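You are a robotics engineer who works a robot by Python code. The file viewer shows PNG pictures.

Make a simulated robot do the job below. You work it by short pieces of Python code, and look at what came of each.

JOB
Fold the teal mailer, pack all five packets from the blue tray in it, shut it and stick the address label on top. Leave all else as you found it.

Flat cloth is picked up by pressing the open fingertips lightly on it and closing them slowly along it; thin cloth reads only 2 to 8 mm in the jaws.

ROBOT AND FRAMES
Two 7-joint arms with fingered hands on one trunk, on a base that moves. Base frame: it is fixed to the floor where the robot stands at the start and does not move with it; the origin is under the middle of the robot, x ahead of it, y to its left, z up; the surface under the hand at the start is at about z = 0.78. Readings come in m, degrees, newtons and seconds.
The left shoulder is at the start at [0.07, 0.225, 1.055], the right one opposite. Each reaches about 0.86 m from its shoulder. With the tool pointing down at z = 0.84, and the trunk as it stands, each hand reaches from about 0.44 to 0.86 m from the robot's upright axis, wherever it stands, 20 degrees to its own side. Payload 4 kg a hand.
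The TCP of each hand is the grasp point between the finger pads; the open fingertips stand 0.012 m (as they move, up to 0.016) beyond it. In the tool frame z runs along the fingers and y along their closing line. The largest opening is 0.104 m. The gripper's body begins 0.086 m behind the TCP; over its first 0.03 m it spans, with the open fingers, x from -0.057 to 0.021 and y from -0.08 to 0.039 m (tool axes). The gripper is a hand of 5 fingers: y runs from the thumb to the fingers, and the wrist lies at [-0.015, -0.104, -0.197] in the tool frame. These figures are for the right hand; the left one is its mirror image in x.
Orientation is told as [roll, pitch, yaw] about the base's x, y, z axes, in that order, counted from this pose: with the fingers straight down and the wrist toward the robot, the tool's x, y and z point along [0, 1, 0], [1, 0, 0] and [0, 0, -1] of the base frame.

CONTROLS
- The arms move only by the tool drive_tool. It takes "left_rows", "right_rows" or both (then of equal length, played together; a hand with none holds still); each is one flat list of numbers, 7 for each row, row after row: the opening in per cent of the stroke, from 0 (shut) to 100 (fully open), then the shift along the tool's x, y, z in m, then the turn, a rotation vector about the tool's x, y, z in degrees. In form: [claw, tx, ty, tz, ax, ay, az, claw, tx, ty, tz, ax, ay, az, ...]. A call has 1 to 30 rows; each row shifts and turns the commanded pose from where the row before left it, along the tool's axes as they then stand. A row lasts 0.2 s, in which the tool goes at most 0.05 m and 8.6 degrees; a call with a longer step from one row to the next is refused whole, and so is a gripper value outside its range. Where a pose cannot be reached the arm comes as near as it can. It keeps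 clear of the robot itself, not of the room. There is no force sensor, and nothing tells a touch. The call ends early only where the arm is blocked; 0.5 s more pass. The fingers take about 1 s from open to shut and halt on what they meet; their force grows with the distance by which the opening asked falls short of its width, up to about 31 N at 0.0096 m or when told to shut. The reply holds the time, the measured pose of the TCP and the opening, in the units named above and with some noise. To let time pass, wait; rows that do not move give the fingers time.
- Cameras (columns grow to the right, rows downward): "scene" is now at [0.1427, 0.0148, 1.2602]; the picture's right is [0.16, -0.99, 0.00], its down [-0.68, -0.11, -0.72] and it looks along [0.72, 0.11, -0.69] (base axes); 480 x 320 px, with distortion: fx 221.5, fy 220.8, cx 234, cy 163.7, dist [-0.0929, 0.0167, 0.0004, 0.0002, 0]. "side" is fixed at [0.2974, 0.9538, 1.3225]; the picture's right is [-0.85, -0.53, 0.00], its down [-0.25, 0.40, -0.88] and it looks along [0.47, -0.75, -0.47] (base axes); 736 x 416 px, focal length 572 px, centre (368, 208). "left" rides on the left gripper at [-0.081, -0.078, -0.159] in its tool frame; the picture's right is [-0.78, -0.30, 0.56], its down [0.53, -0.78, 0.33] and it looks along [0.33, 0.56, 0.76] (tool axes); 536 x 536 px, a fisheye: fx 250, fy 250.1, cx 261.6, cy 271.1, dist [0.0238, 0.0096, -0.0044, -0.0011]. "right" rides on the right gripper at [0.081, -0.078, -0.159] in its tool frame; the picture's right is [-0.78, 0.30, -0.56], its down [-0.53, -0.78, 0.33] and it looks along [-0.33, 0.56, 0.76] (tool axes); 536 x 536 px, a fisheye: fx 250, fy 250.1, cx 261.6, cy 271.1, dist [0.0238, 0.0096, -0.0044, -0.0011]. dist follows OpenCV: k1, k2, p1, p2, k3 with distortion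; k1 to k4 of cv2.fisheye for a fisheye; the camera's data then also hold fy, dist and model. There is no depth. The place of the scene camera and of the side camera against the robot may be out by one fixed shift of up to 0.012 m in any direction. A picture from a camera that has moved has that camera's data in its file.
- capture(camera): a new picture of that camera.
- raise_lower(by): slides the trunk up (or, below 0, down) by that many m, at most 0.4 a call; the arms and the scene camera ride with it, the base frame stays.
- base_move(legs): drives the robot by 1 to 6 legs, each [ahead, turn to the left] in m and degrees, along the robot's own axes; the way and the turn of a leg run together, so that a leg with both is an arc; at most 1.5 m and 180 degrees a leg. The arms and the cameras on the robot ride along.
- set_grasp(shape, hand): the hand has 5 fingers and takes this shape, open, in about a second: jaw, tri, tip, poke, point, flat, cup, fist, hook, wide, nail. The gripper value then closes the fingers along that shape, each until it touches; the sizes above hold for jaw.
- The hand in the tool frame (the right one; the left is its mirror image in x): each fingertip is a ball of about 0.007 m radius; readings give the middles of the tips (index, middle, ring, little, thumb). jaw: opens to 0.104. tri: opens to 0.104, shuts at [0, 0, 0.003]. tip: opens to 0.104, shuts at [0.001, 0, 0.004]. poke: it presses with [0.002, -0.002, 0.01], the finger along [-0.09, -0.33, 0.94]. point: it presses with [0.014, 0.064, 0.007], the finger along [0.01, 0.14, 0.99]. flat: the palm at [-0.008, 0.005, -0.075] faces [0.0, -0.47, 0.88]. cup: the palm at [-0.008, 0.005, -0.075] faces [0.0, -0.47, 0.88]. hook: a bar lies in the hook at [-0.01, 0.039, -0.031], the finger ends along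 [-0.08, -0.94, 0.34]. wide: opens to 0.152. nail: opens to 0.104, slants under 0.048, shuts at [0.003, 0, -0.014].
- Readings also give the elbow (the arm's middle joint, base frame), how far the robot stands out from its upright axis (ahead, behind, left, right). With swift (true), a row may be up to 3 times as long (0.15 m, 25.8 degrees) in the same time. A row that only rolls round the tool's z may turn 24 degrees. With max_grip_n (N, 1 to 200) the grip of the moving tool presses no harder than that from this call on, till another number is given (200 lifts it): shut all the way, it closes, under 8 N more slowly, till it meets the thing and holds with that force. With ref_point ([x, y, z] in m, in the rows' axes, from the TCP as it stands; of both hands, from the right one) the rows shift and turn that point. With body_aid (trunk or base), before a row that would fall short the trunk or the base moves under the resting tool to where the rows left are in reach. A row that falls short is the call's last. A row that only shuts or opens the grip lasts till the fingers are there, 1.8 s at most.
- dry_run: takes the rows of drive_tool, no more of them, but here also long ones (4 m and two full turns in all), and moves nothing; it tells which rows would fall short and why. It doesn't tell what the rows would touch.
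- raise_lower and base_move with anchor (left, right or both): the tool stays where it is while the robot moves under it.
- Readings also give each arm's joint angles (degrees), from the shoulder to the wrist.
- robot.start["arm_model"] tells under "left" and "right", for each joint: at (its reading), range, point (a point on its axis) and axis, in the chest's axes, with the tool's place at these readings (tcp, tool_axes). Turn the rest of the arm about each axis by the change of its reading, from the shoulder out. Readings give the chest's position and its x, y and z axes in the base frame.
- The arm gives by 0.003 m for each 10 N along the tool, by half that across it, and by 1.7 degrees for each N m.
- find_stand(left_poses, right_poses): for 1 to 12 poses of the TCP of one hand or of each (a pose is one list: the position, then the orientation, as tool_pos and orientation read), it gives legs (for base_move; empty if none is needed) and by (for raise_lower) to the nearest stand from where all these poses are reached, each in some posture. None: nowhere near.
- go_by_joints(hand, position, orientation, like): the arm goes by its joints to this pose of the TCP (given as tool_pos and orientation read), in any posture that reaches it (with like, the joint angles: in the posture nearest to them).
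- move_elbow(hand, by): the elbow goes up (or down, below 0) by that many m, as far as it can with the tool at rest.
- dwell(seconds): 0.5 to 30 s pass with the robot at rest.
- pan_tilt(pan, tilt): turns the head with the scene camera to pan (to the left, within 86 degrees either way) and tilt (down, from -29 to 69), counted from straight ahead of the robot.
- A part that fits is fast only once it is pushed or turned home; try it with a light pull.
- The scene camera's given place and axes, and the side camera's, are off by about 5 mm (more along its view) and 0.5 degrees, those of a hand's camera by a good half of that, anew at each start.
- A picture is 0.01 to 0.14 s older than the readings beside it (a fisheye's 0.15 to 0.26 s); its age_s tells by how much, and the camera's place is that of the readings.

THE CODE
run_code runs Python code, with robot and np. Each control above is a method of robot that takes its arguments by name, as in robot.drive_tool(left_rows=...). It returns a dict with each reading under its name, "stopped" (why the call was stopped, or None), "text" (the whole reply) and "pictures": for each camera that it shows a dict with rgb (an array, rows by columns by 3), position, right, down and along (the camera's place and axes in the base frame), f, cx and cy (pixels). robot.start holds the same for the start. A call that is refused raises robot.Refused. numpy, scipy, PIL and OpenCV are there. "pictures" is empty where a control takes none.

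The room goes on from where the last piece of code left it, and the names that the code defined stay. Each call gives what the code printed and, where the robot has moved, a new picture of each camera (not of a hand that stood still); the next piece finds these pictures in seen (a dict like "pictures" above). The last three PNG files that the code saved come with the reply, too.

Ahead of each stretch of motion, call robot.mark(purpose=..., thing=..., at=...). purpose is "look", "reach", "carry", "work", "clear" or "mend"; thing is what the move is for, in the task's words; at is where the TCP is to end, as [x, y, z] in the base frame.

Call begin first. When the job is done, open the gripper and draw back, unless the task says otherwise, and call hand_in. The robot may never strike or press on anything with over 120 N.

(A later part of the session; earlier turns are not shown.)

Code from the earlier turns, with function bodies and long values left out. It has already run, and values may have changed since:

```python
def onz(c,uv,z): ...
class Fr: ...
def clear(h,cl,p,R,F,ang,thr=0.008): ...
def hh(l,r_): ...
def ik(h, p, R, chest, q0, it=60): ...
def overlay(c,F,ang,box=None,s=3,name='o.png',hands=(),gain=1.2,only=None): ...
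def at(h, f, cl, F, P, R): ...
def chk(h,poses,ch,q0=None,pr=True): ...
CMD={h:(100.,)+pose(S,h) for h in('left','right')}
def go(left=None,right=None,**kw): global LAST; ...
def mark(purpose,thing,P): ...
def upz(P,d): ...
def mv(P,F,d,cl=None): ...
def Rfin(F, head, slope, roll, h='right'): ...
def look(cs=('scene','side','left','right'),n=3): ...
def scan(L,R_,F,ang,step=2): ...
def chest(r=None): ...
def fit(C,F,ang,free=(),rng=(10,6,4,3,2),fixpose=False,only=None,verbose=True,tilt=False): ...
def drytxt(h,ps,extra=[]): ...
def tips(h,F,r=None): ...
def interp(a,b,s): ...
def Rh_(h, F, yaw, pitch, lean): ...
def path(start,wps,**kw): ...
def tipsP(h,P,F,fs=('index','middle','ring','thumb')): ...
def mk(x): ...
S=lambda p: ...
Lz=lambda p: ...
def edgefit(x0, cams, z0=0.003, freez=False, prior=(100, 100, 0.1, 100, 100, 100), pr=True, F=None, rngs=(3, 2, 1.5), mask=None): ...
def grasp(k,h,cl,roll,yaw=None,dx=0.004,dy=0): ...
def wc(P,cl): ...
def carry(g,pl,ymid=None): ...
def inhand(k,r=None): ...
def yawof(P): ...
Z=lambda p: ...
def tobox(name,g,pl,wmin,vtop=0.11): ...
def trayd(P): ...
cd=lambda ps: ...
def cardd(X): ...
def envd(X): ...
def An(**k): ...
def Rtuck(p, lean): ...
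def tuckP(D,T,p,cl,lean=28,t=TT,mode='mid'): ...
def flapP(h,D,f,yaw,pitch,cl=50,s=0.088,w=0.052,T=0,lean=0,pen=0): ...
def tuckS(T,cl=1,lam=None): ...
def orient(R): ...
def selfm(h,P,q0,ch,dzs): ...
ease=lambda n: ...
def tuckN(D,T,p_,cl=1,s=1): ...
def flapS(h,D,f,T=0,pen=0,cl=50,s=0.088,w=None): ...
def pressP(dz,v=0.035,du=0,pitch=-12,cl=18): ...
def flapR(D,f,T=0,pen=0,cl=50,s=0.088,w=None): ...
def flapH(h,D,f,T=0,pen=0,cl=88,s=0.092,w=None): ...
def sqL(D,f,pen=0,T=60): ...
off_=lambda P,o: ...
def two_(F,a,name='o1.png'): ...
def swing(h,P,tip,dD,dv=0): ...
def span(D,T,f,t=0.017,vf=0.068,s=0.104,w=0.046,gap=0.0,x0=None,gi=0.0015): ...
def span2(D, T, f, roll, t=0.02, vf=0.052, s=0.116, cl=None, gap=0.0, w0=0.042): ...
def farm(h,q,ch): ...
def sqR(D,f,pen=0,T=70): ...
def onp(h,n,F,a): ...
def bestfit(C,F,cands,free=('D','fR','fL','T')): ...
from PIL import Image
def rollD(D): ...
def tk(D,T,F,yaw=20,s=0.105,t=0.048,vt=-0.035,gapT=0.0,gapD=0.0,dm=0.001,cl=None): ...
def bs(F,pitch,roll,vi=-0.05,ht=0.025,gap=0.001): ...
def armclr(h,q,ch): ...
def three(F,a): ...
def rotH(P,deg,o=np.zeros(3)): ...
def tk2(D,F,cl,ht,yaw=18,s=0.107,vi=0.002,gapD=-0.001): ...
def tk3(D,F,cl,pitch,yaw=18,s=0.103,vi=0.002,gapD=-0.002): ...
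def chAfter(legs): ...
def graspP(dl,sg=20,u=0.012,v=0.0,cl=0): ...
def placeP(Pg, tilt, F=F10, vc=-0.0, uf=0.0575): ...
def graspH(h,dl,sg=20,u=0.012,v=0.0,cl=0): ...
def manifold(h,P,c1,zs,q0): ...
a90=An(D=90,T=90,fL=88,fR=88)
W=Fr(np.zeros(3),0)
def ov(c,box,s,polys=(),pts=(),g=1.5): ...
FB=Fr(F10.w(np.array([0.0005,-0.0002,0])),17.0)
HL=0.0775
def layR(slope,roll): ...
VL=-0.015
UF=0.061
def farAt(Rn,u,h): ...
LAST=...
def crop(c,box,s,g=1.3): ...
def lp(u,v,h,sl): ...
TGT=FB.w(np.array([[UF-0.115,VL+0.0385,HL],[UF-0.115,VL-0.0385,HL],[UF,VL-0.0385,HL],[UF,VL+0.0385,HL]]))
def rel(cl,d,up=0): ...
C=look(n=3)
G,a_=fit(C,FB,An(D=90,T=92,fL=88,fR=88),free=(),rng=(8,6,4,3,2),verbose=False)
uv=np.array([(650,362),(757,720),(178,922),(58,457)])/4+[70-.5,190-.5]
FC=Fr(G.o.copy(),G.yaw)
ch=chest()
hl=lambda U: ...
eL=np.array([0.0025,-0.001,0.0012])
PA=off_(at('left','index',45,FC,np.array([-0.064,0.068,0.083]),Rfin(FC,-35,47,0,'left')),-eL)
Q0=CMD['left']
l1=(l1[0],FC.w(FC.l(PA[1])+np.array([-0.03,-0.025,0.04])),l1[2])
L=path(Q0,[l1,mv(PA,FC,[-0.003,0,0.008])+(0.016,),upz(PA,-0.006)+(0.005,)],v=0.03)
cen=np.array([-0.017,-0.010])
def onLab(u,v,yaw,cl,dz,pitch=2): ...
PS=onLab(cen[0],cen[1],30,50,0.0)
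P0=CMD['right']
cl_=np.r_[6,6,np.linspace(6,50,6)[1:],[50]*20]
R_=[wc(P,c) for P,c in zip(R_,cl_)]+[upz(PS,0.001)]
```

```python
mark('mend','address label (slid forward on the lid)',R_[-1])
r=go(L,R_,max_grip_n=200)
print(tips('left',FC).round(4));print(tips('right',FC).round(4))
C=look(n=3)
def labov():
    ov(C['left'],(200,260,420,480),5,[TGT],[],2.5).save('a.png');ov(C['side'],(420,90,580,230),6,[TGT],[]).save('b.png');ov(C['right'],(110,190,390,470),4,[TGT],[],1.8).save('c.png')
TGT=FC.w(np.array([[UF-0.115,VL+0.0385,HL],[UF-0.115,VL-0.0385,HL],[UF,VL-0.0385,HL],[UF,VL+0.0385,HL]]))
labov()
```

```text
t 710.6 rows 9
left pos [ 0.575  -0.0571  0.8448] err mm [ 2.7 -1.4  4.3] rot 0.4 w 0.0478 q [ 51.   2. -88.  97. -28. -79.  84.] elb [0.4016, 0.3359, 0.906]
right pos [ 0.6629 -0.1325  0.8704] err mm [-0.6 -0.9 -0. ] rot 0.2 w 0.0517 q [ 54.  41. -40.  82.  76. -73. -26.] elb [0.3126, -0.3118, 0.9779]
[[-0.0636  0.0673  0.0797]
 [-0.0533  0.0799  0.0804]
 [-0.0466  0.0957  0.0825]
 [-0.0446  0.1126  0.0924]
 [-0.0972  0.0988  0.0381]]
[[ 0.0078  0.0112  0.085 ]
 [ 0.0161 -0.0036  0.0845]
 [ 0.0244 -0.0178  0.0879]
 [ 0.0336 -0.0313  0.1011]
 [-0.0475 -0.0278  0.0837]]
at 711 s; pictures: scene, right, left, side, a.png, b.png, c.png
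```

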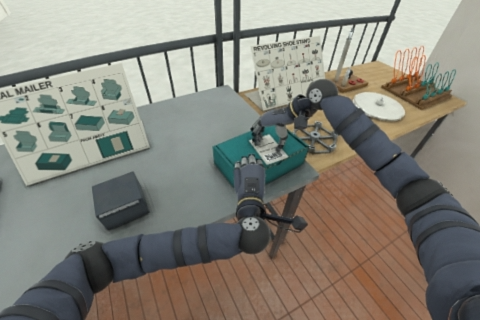

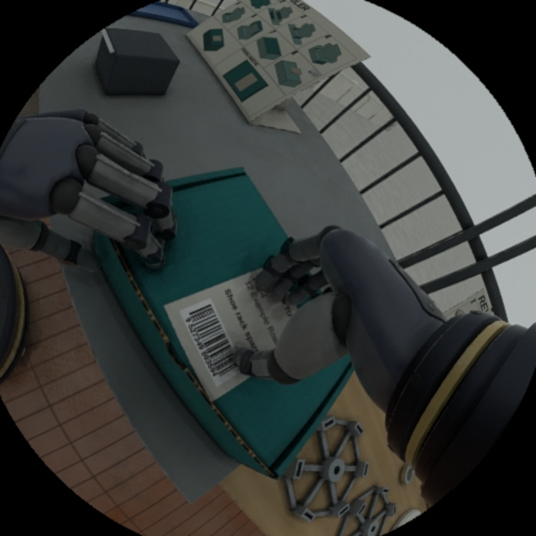

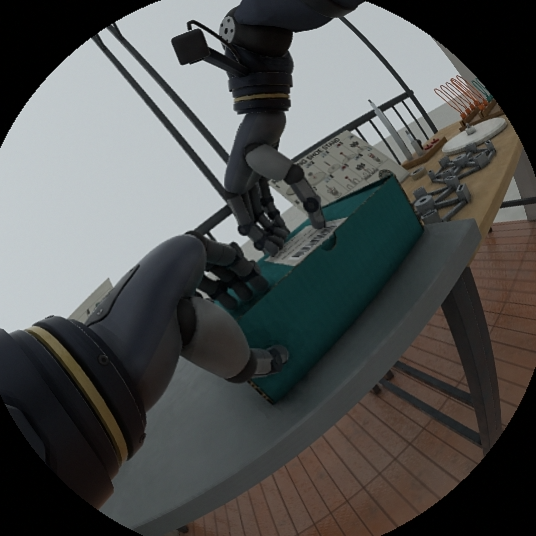

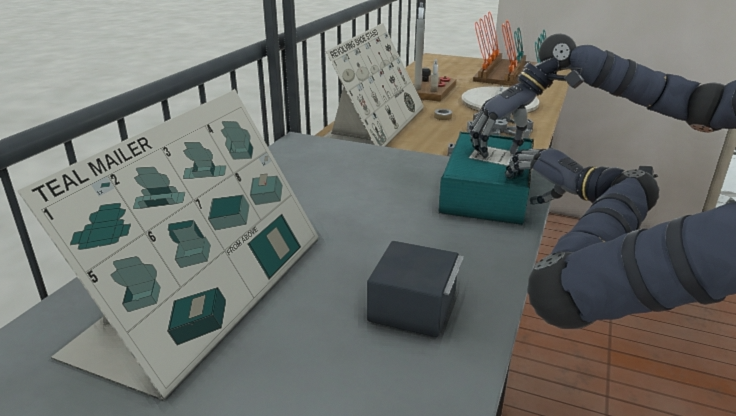

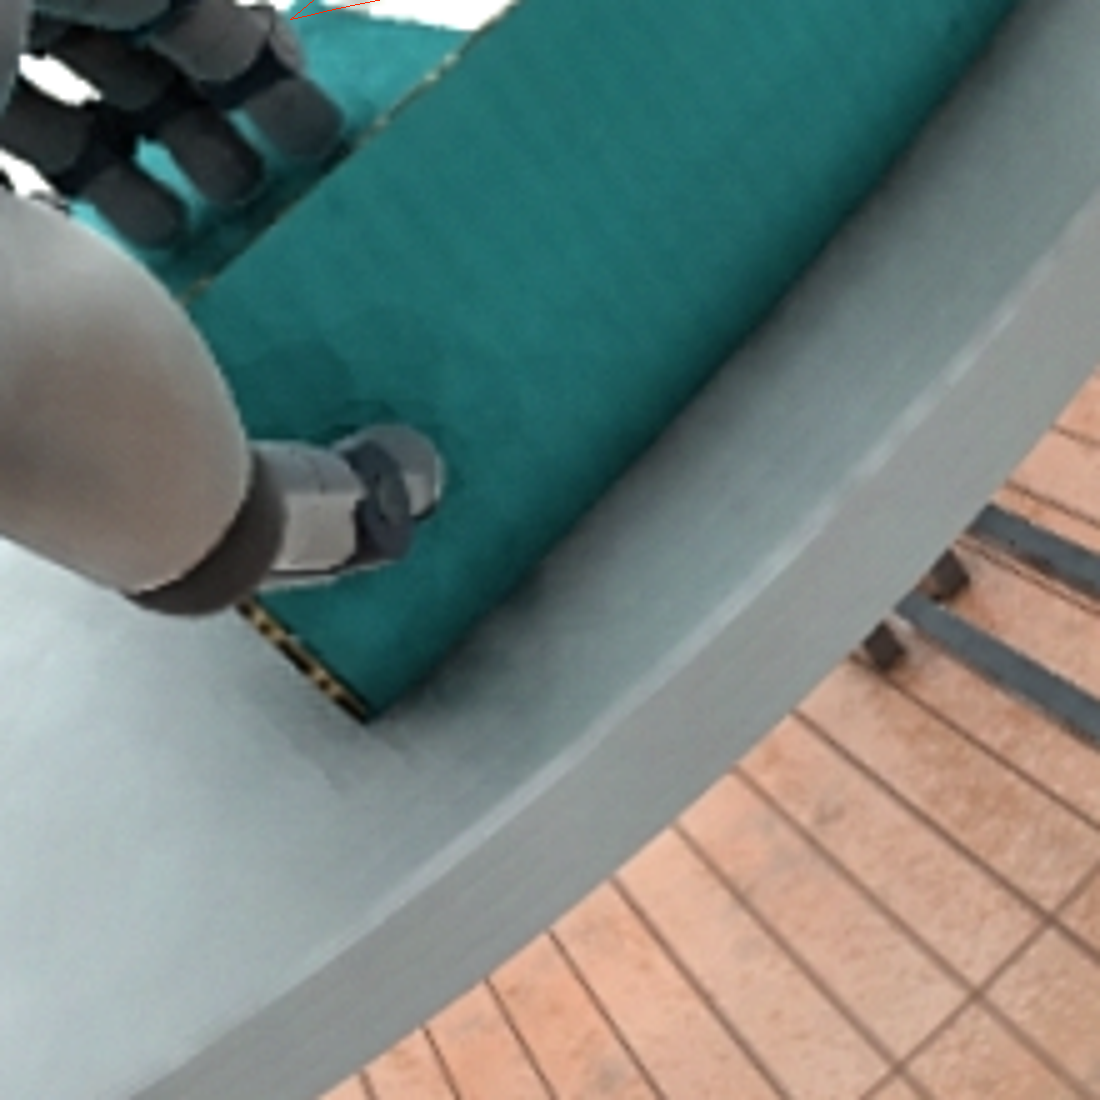

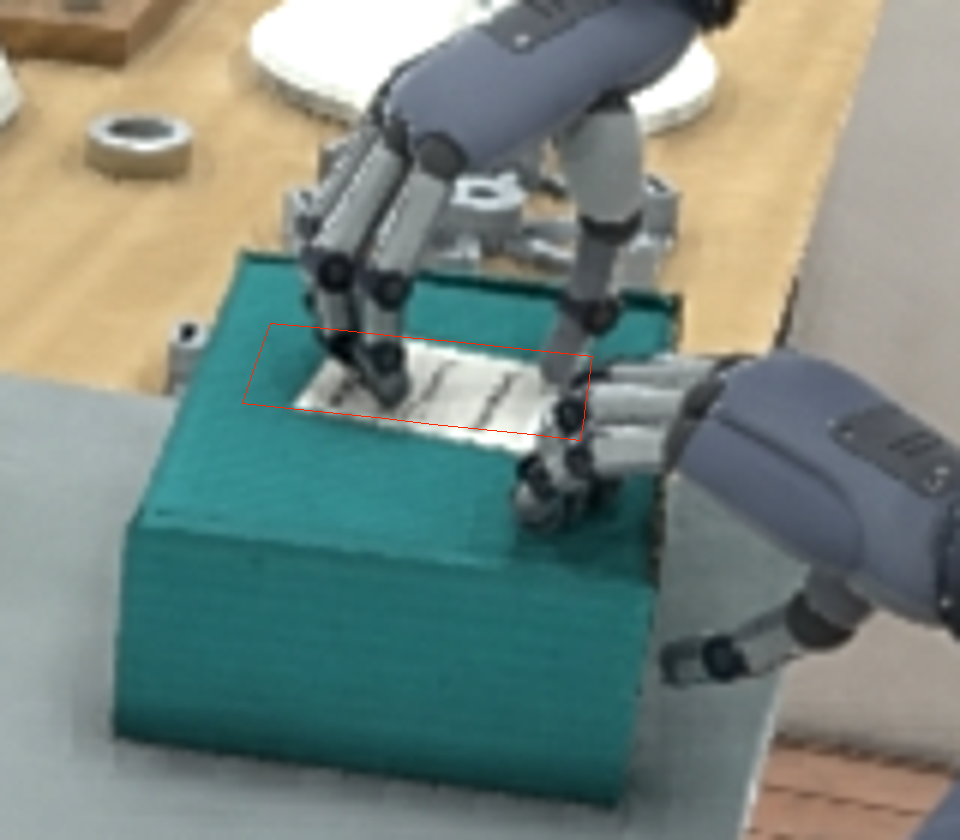

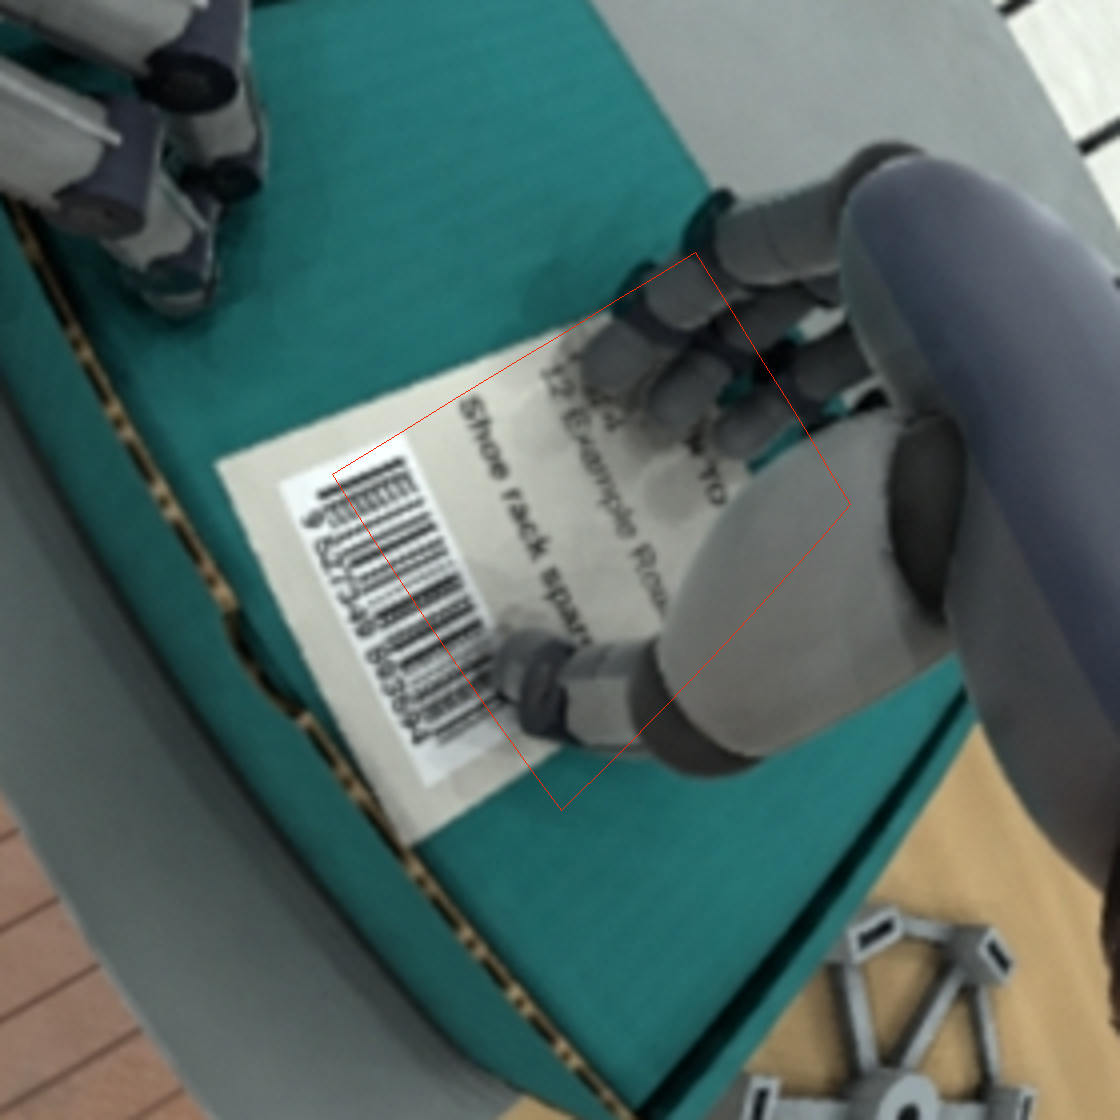

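```python
hl=lambda U:0.0755+0.035*U
def lab(s,dz): return onLab(cen[0]+0.020*s,cen[1]-0.004*s,30+8*s,50,dz,3)
R_=[lab(0,0.0),lab(0,-0.0017),lab(0,-0.0017)]+[lab(s,-0.0017) for s in ease(7)]
mark('mend','address label (slide it to the middle)',R_[-1])
r=go(None,R_)
print(tips('right',FC).round(4))
C=look(n=3)
G,a_=fit(C,FC,An(D=90,T=92,fL=88,fR=88),free=(),rng=(8,6,4,3,2),verbose=False);print(FC.l(G.o).round(4),G.yaw)
def labov():
    ov(C['left'],(240,170,400,330),6,[TGT],[],2.5).save('a.png');ov(C['side'],(420,90,580,230),6,[TGT],[]).save('b.png');ov(C['right'],(110,190,390,470),4,[TGT],[],1.8).save('c.png')
labov()
```

```text
t 713.1 rows 10
left pos [ 0.5743 -0.0569  0.8461] err mm [ 2.  -1.2  5.6] rot 0.6 w 0.0471 q [ 51.   2. -88.  97. -28. -79.  84.] elb [0.4022, 0.3325, 0.909]
right pos [ 0.6834 -0.1315  0.872 ] err mm [-0.4 -1.7  4.9] rot 0.5 w 0.0511 q [ 58.  36. -40.  72.  81. -76. -39.] elb [0.3345, -0.2936, 0.981]
[[ 0.0246  0.0096  0.0871]
 [ 0.0348 -0.004   0.0865]
 [ 0.0449 -0.017   0.0899]
 [ 0.0557 -0.0292  0.1031]
 [-0.0241 -0.0357  0.0844]]
[-0.0014  0.0006  0.    ] 16.052301595442387
at 713 s; pictures: scene, right, side, a.png, b.png, c.png
```

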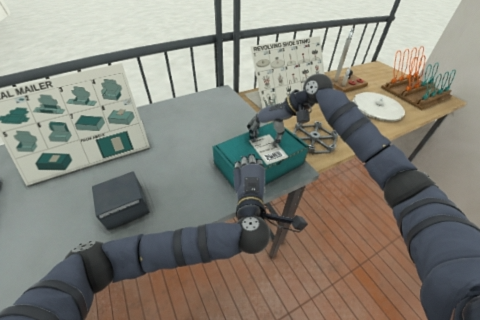

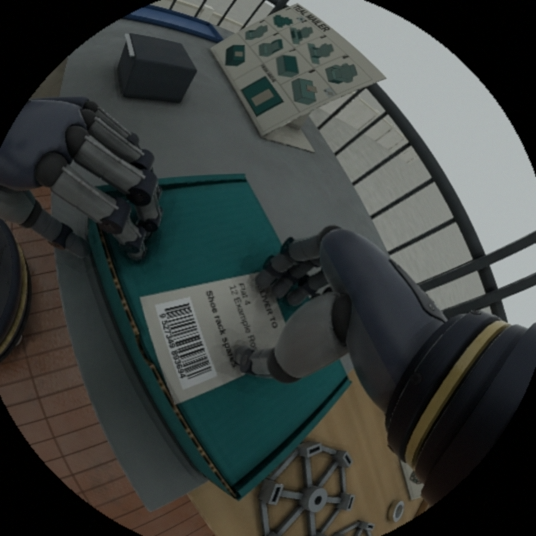

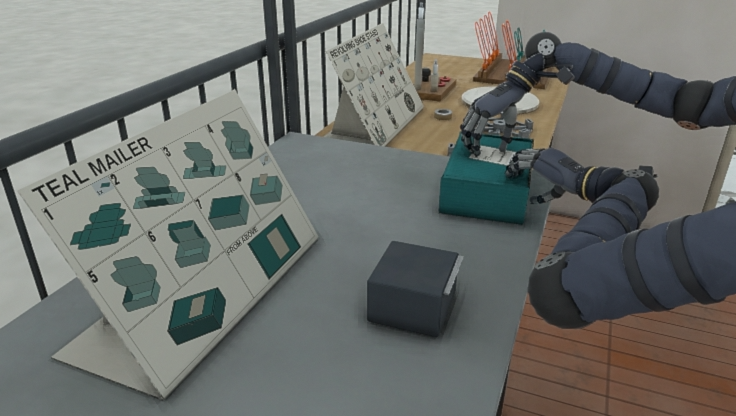

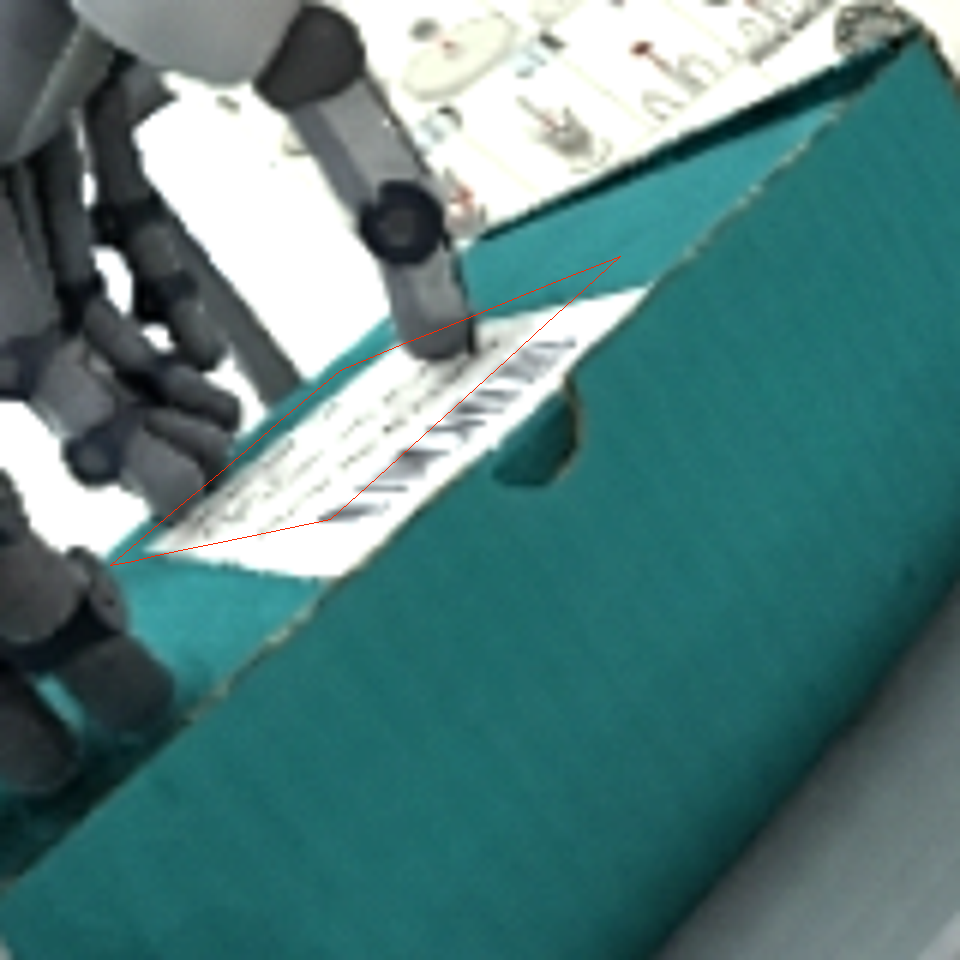

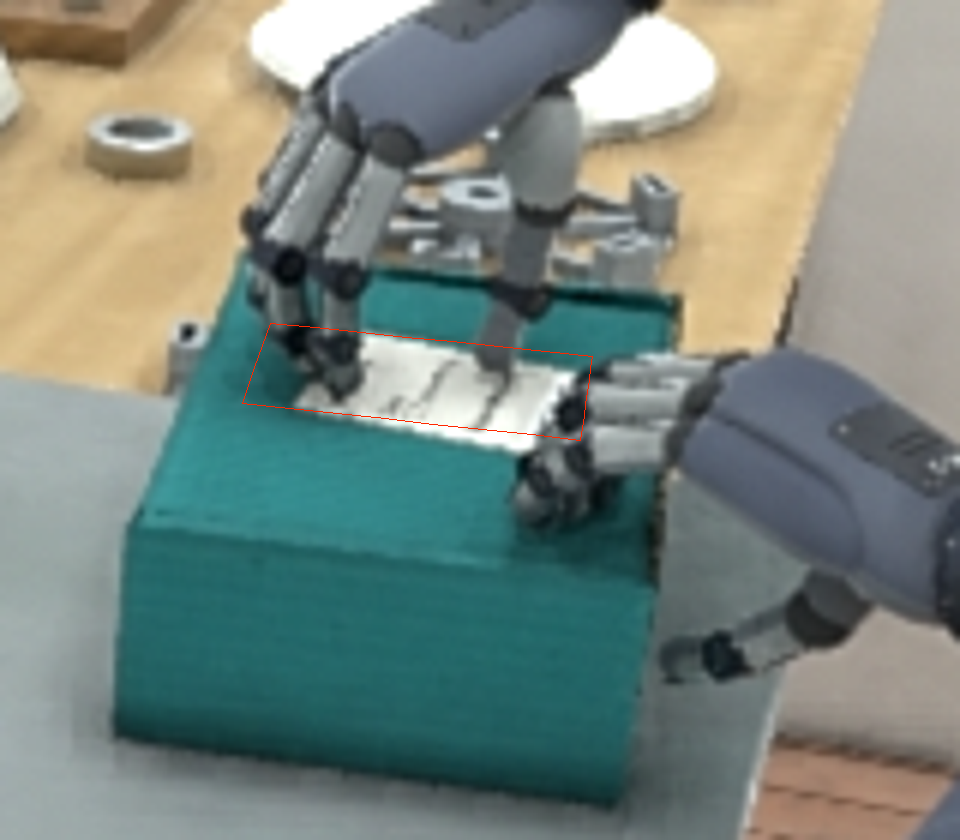

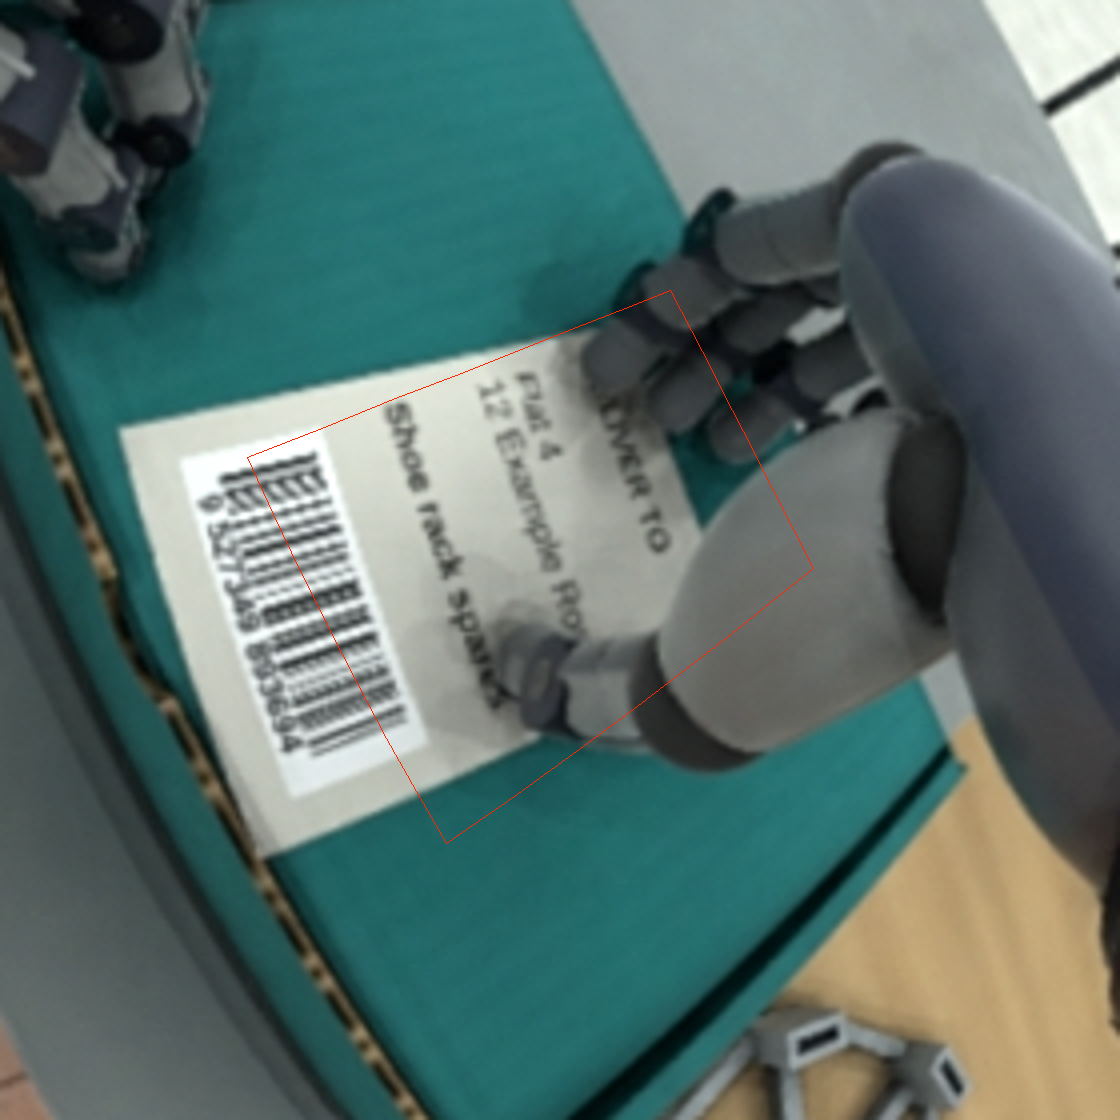

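```python
print(LAST['chest position'],LAST['chest axes'])
r2=robot.capture(camera='side');print({k:v for k,v in r2.items() if k not in('pictures','text')}.keys())
print(r2['text'][:1500])
tp=tips('right',W)
ov(C['left'],(240,195,350,275),10,[],list(tp)+[t-[0,0,0.007] for t in tp[[0,4]]]+[FC.w(np.array([*FC.l(t)[:2],0.0755])) for t in tp[[0,4]]],2.0).save('a.png')
crop(C['right'],(200,250,320,400),8,2).save('b.png')
```

```text
[0.058, 0.1419, 1.1155] [[0.997, -0.078, 0.0014], [0.078, 0.997, -0.0003], [-0.0013, 0.0004, 1.0]]
dict_keys(['stopped', 'taken'])
taken
at 713 s; pictures: a.png, b.png
```

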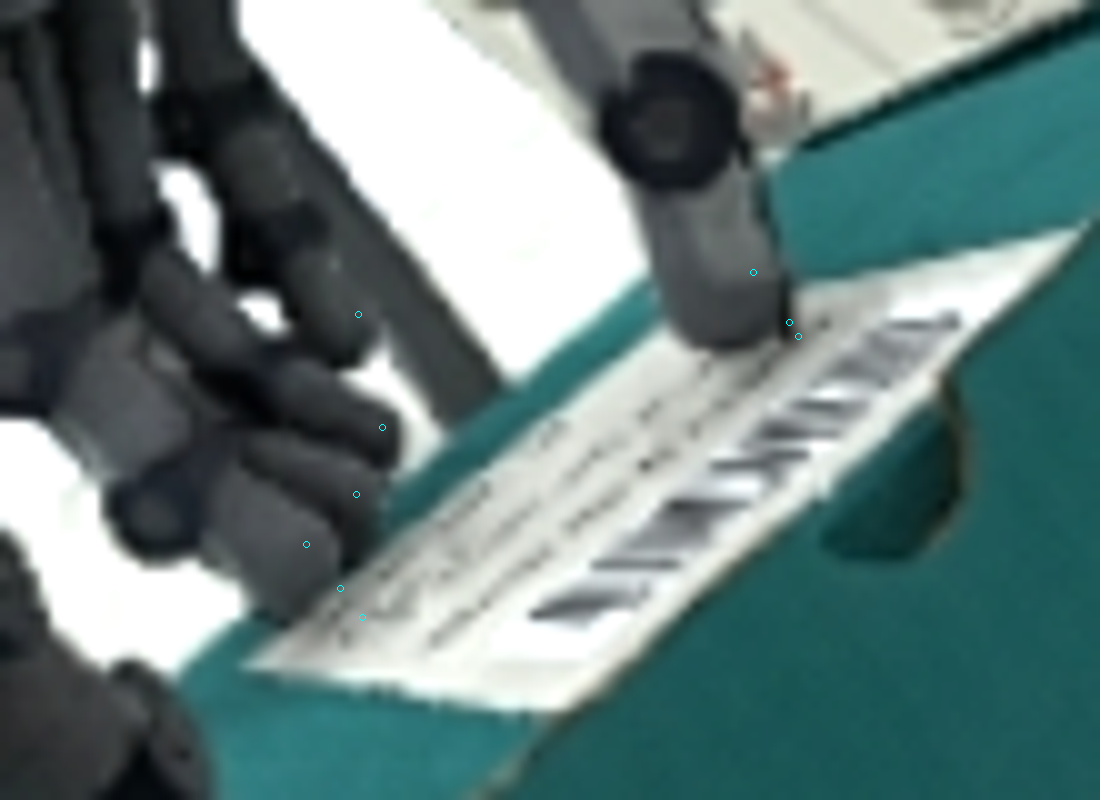

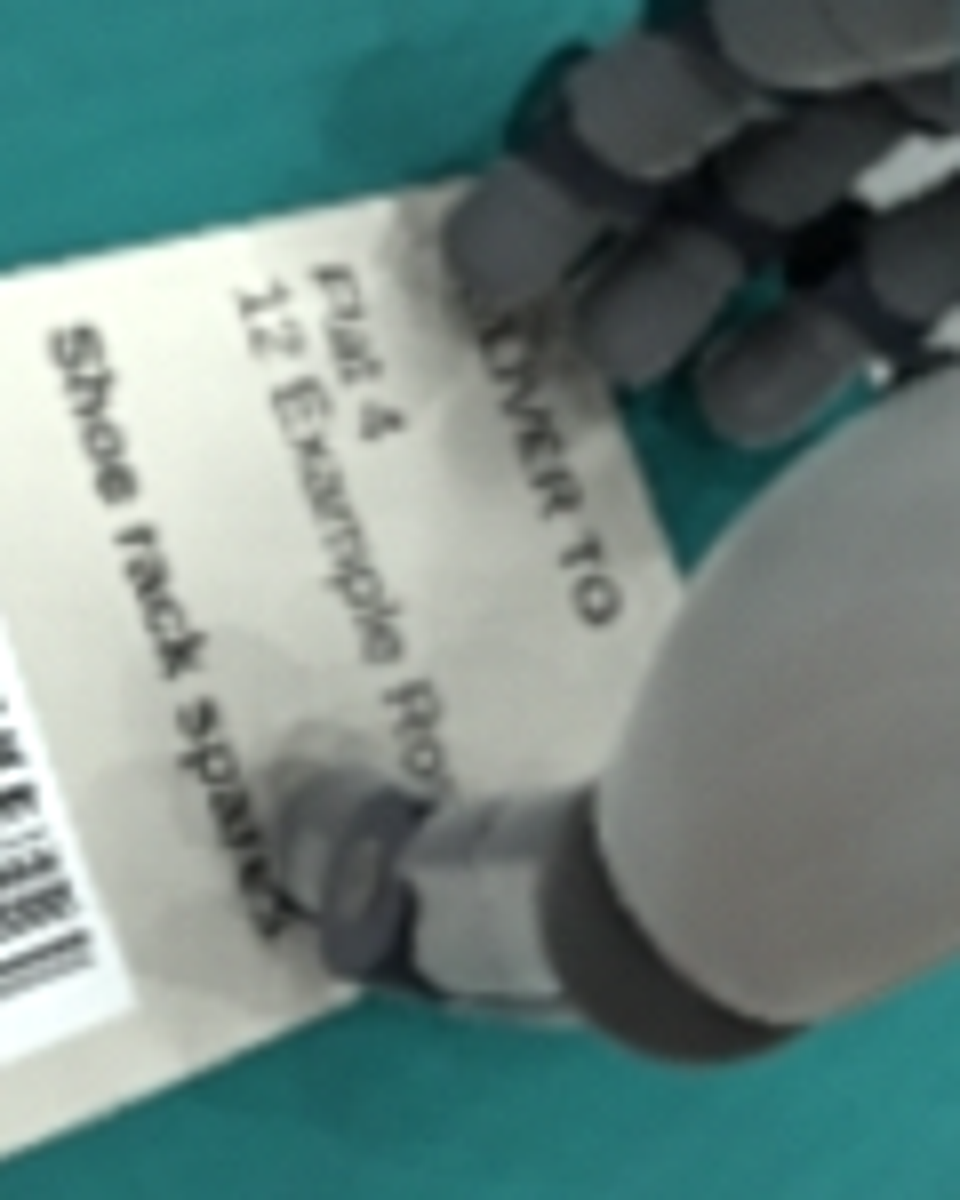

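```python
LB_=Fr(FC.w(np.array([-0.0172,-0.0098,0])),FC.yaw-8.2)   # label centre, label axes
def wipe(u,v,dz=-0.004,yaw=8,pitch=-9,lean=5,cl=50):
    # middle fingertip at label point (u,v)
    Rn=Rh_('right',LB_,yaw,pitch,lean);X=LB_.w(np.array([u,v,0.0]));U=FC.l(X)[0]
    return at('right','middle',cl,LB_,np.array([u,v,hl(U)+0.007+dz]),Rn)
A0=wipe(0.048,0.016);A1=wipe(-0.047,0.016);B1=wipe(-0.045,-0.016);B0_=wipe(0.049,-0.016)
for P in (A0,A1,B1,B0_): print(tipsP('right',P,LB_).round(3).tolist(),clear('right',*upz(P,0.004),FC,An(D=91.3,T=91,fL=88,fR=88),0.005),hh(CMD['left'],P))
P0=CMD['right']
S1=[interp(P0,A0,s) for s in ease(6)]
# keep the middle fingertip on the surface while the hand turns
def keep(P,dz):
    t=tipsP('right',P,FC);g=min(t[i,2]-0.007-hl(t[i,0]) for i in (0,1,3));return upz(P,dz-g)
S1=[keep(P,dz) for P,dz in zip(S1,np.linspace(-0.002,-0.004,6))]
S2=[interp(A0,A1,s) for s in ease(7)];S3=[interp(A1,B1,s) for s in ease(3)];S4=[interp(B1,B0_,s) for s in ease(7)]
R_=S1+S2+S3+S4
print(drytxt('right',R_));chk('right',[A0,A1,B1,B0_],chest(),LAST['right_joint angles'])
```

```text
[[0.046, 0.033, 0.082], [0.048, 0.016, 0.08], [0.052, -0.001, 0.082], [-0.018, 0.018, 0.093]] ['D:middleT 0'] indexT-thumbT 56
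[[-0.049, 0.033, 0.078], [-0.047, 0.016, 0.076], [-0.043, -0.001, 0.079], [-0.113, 0.018, 0.089]] ['D:middleT -1'] indexT-indexT 26
[[-0.047, 0.001, 0.078], [-0.045, -0.016, 0.076], [-0.041, -0.033, 0.079], [-0.111, -0.014, 0.089]] ['D:middleT -1'] indexT-indexT 58
[[0.047, 0.001, 0.081], [0.049, -0.016, 0.08], [0.053, -0.033, 0.082], [-0.017, -0.014, 0.092]] ['D:middleT 0'] indexT-thumbT 83
every row is in reach
   [ 58.  33. -43.  82.  57. -83.  13.] err 0 mm 0 deg elbow [ 0.35 -0.28  0.98]
   [ 48.  46. -39. 105.  60. -85.  22.] err 0 mm 0 deg elbow [ 0.28 -0.33  0.97]
   [ 47.  49. -38. 102.  63. -83.  17.] err 0 mm 0 deg elbow [ 0.27 -0.34  0.97]
   [ 59.  35. -42.  78.  59. -82.   8.] err 0 mm 0 deg elbow [ 0.34 -0.29  0.99]
at 713 s; pictures: scene, side
```

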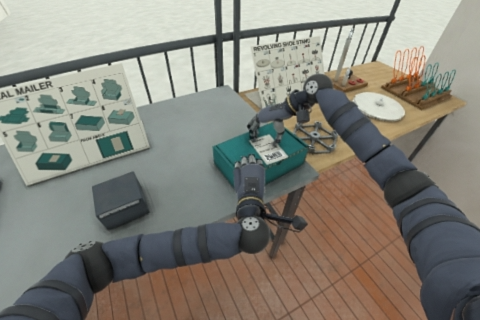

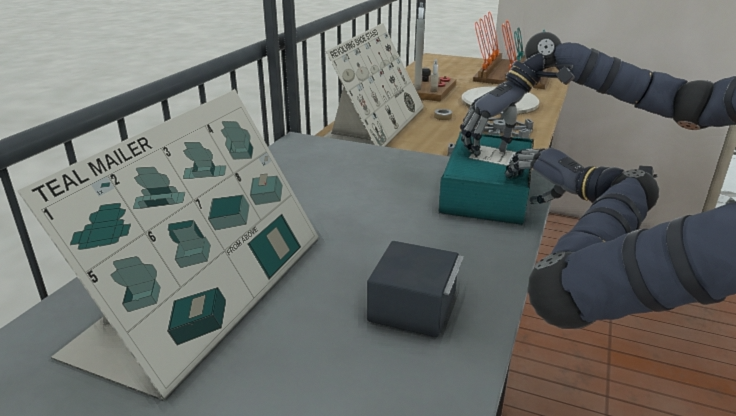

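```python
mark('work','address label (smooth it down)',S2[-1])
r=go(None,S1+S2)
print(tips('right',LB_).round(4))
C=look(n=3)
G,a_=fit(C,FC,An(D=90,T=92,fL=88,fR=88),free=(),rng=(8,6,4,3,2),verbose=False);print(FC.l(G.o).round(4),G.yaw)
TGT=LB_.w(np.array([[-0.0575,0.0385,0.0745],[-0.0575,-0.0385,0.0745],[0.0575,-0.0385,0.077],[0.0575,0.0385,0.077]]))
ov(C['side'],(420,90,580,230),6,[TGT],[]).save('b.png');ov(C['right'],(130,150,410,430),4,[TGT],[],1.8).save('c.png')
```

```text
t 716.3 rows 13
left pos [ 0.5741 -0.0569  0.8465] err mm [ 1.8 -1.2  6. ] rot 0.6 w 0.0463 q [ 51.   2. -88.  97. -28. -79.  84.] elb [0.4022, 0.3325, 0.909]
right pos [ 0.5818 -0.1208  0.8737] err mm [0.9 0.5 4.5] rot 1.3 w 0.0516 q [ 50.  49. -43. 106.  62. -82.  23.] elb [0.2777, -0.3379, 0.9826]
[[-0.048   0.0333  0.0832]
 [-0.0461  0.0165  0.0815]
 [-0.0433  0.0001  0.0836]
 [-0.0376 -0.0165  0.0951]
 [-0.113   0.0176  0.0929]]
[-0.0016  0.0022  0.    ] 16.133143787513408
at 717 s; pictures: scene, right, side, b.png, c.png
```

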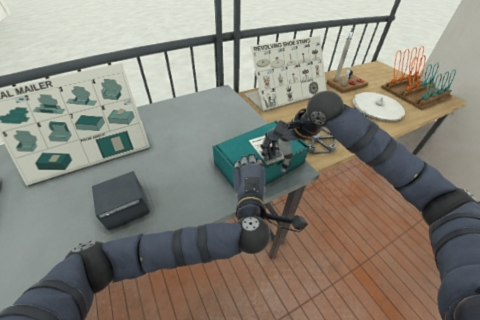

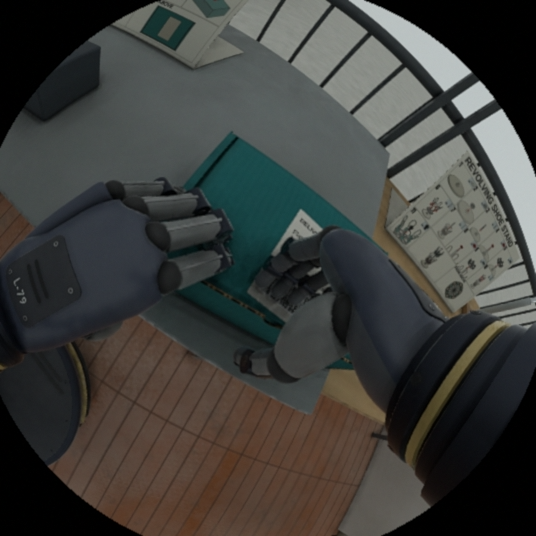

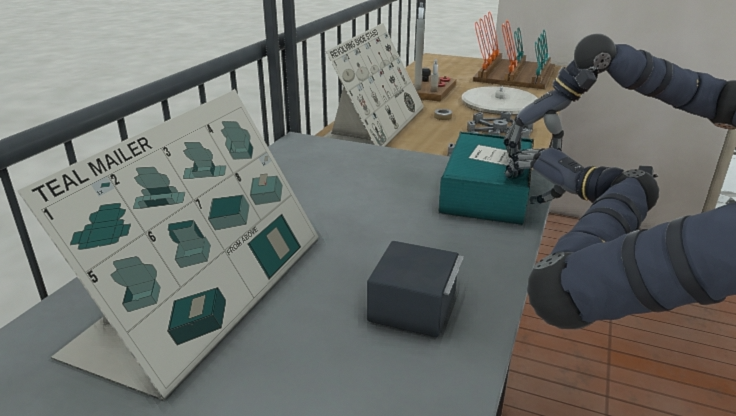

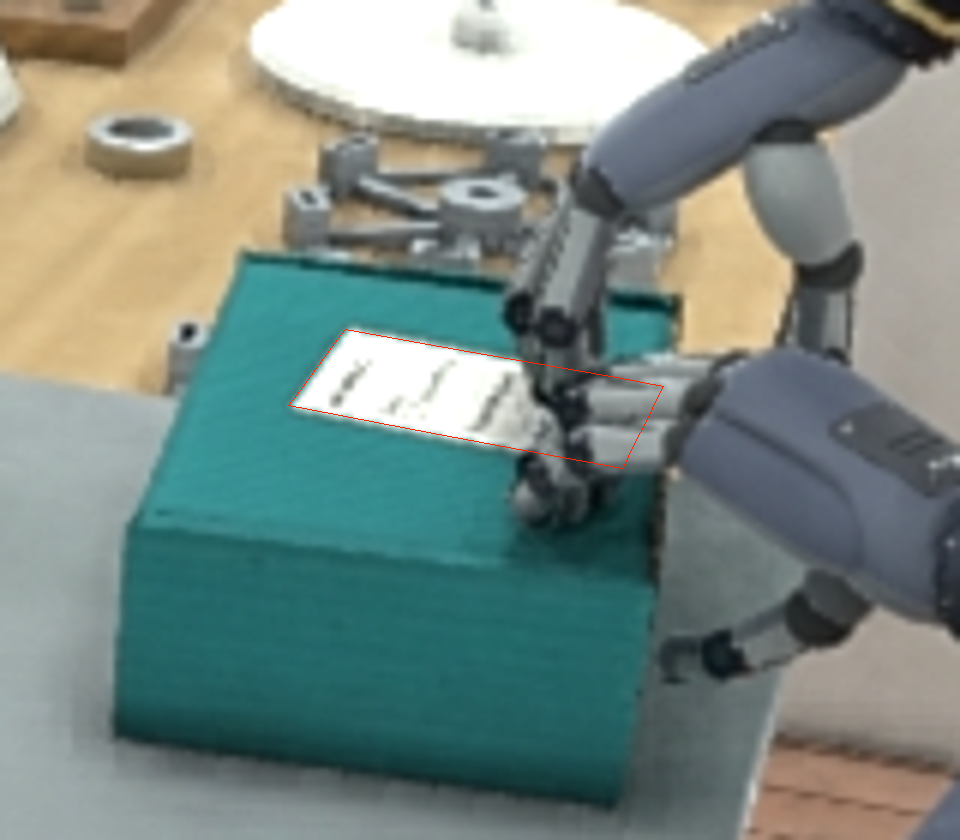

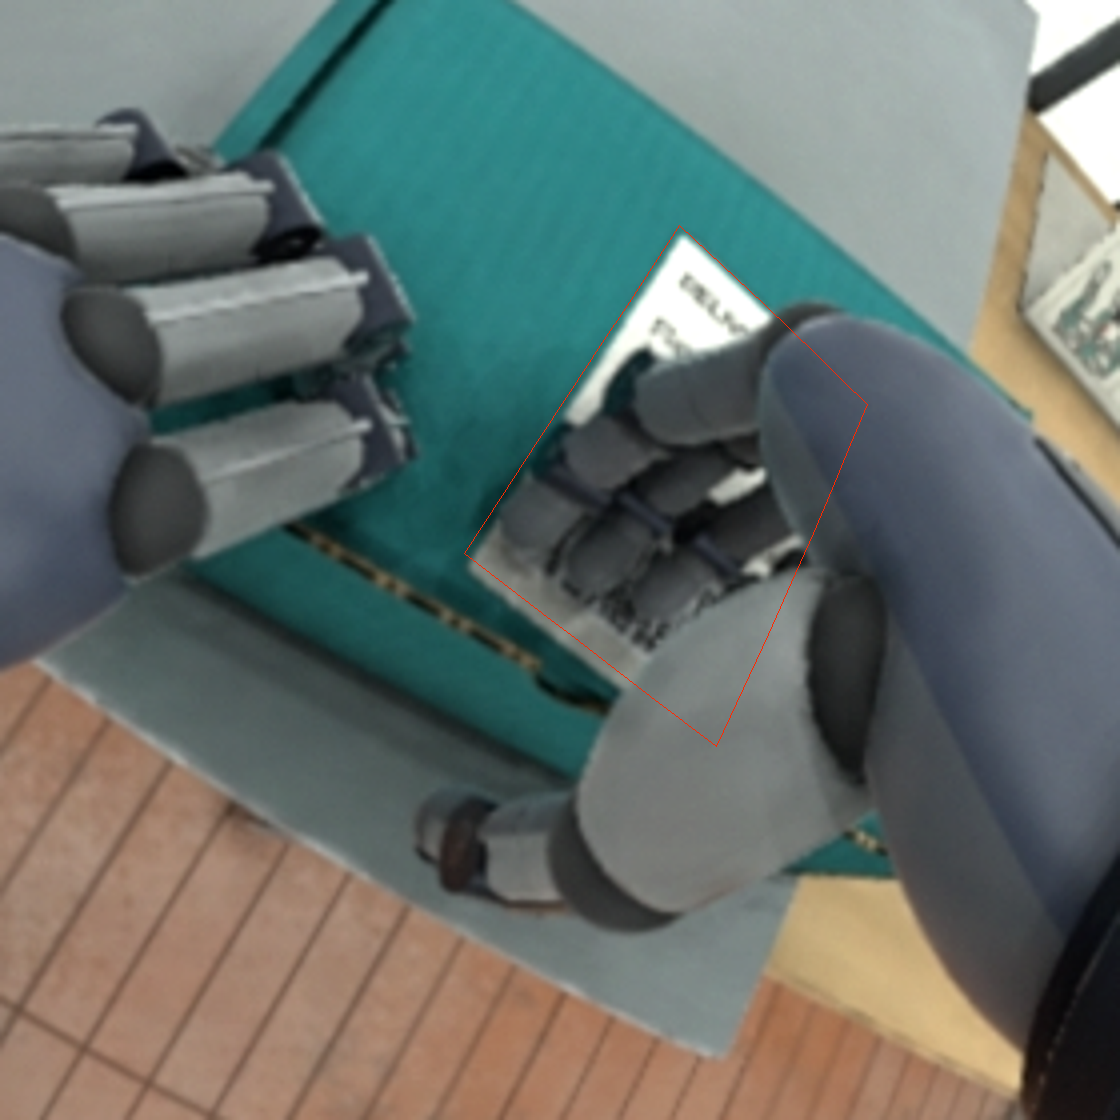

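```python
A1b=wipe(-0.047,0.016,-0.007);B1=wipe(-0.045,-0.016,-0.007);B0_=wipe(0.049,-0.016,-0.006)
S3=[A1b]+[interp(A1b,B1,s) for s in ease(3)];S4=[interp(B1,B0_,s) for s in ease(8)]
mark('work','address label (smooth it down)',S4[-1])
r=go(None,S3+S4)
print(tips('right',LB_).round(4))
C=look(n=3)
G,a_=fit(C,FC,An(D=90,T=92,fL=88,fR=88),free=(),rng=(8,6,4,3,2),verbose=False);print(FC.l(G.o).round(4),G.yaw)
ov(C['side'],(420,90,580,230),6,[TGT],[]).save('b.png');ov(C['right'],(100,170,380,450),4,[TGT],[],1.8).save('c.png')
```

```text
t 719.5 rows 12
left pos [ 0.5743 -0.0574  0.8462] err mm [ 2.  -1.7  5.7] rot 0.6 w 0.0466 q [ 51.   2. -88.  97. -28. -79.  84.] elb [0.4022, 0.3325, 0.909]
right pos [ 0.6793 -0.1369  0.8769] err mm [-1.2  2.1  6.5] rot 0.6 w 0.0518 q [ 60.  37. -45.  79.  61. -80.  10.] elb [0.3423, -0.2946, 0.9921]
[[ 0.0461  0.0031  0.0861]
 [ 0.0479 -0.0137  0.0842]
 [ 0.0506 -0.0302  0.0862]
 [ 0.0563 -0.0469  0.0976]
 [-0.0188 -0.0122  0.0965]]
[-0.0007  0.0017  0.    ] 16.248509407267214
at 720 s; pictures: scene, right, side, b.png, c.png
```

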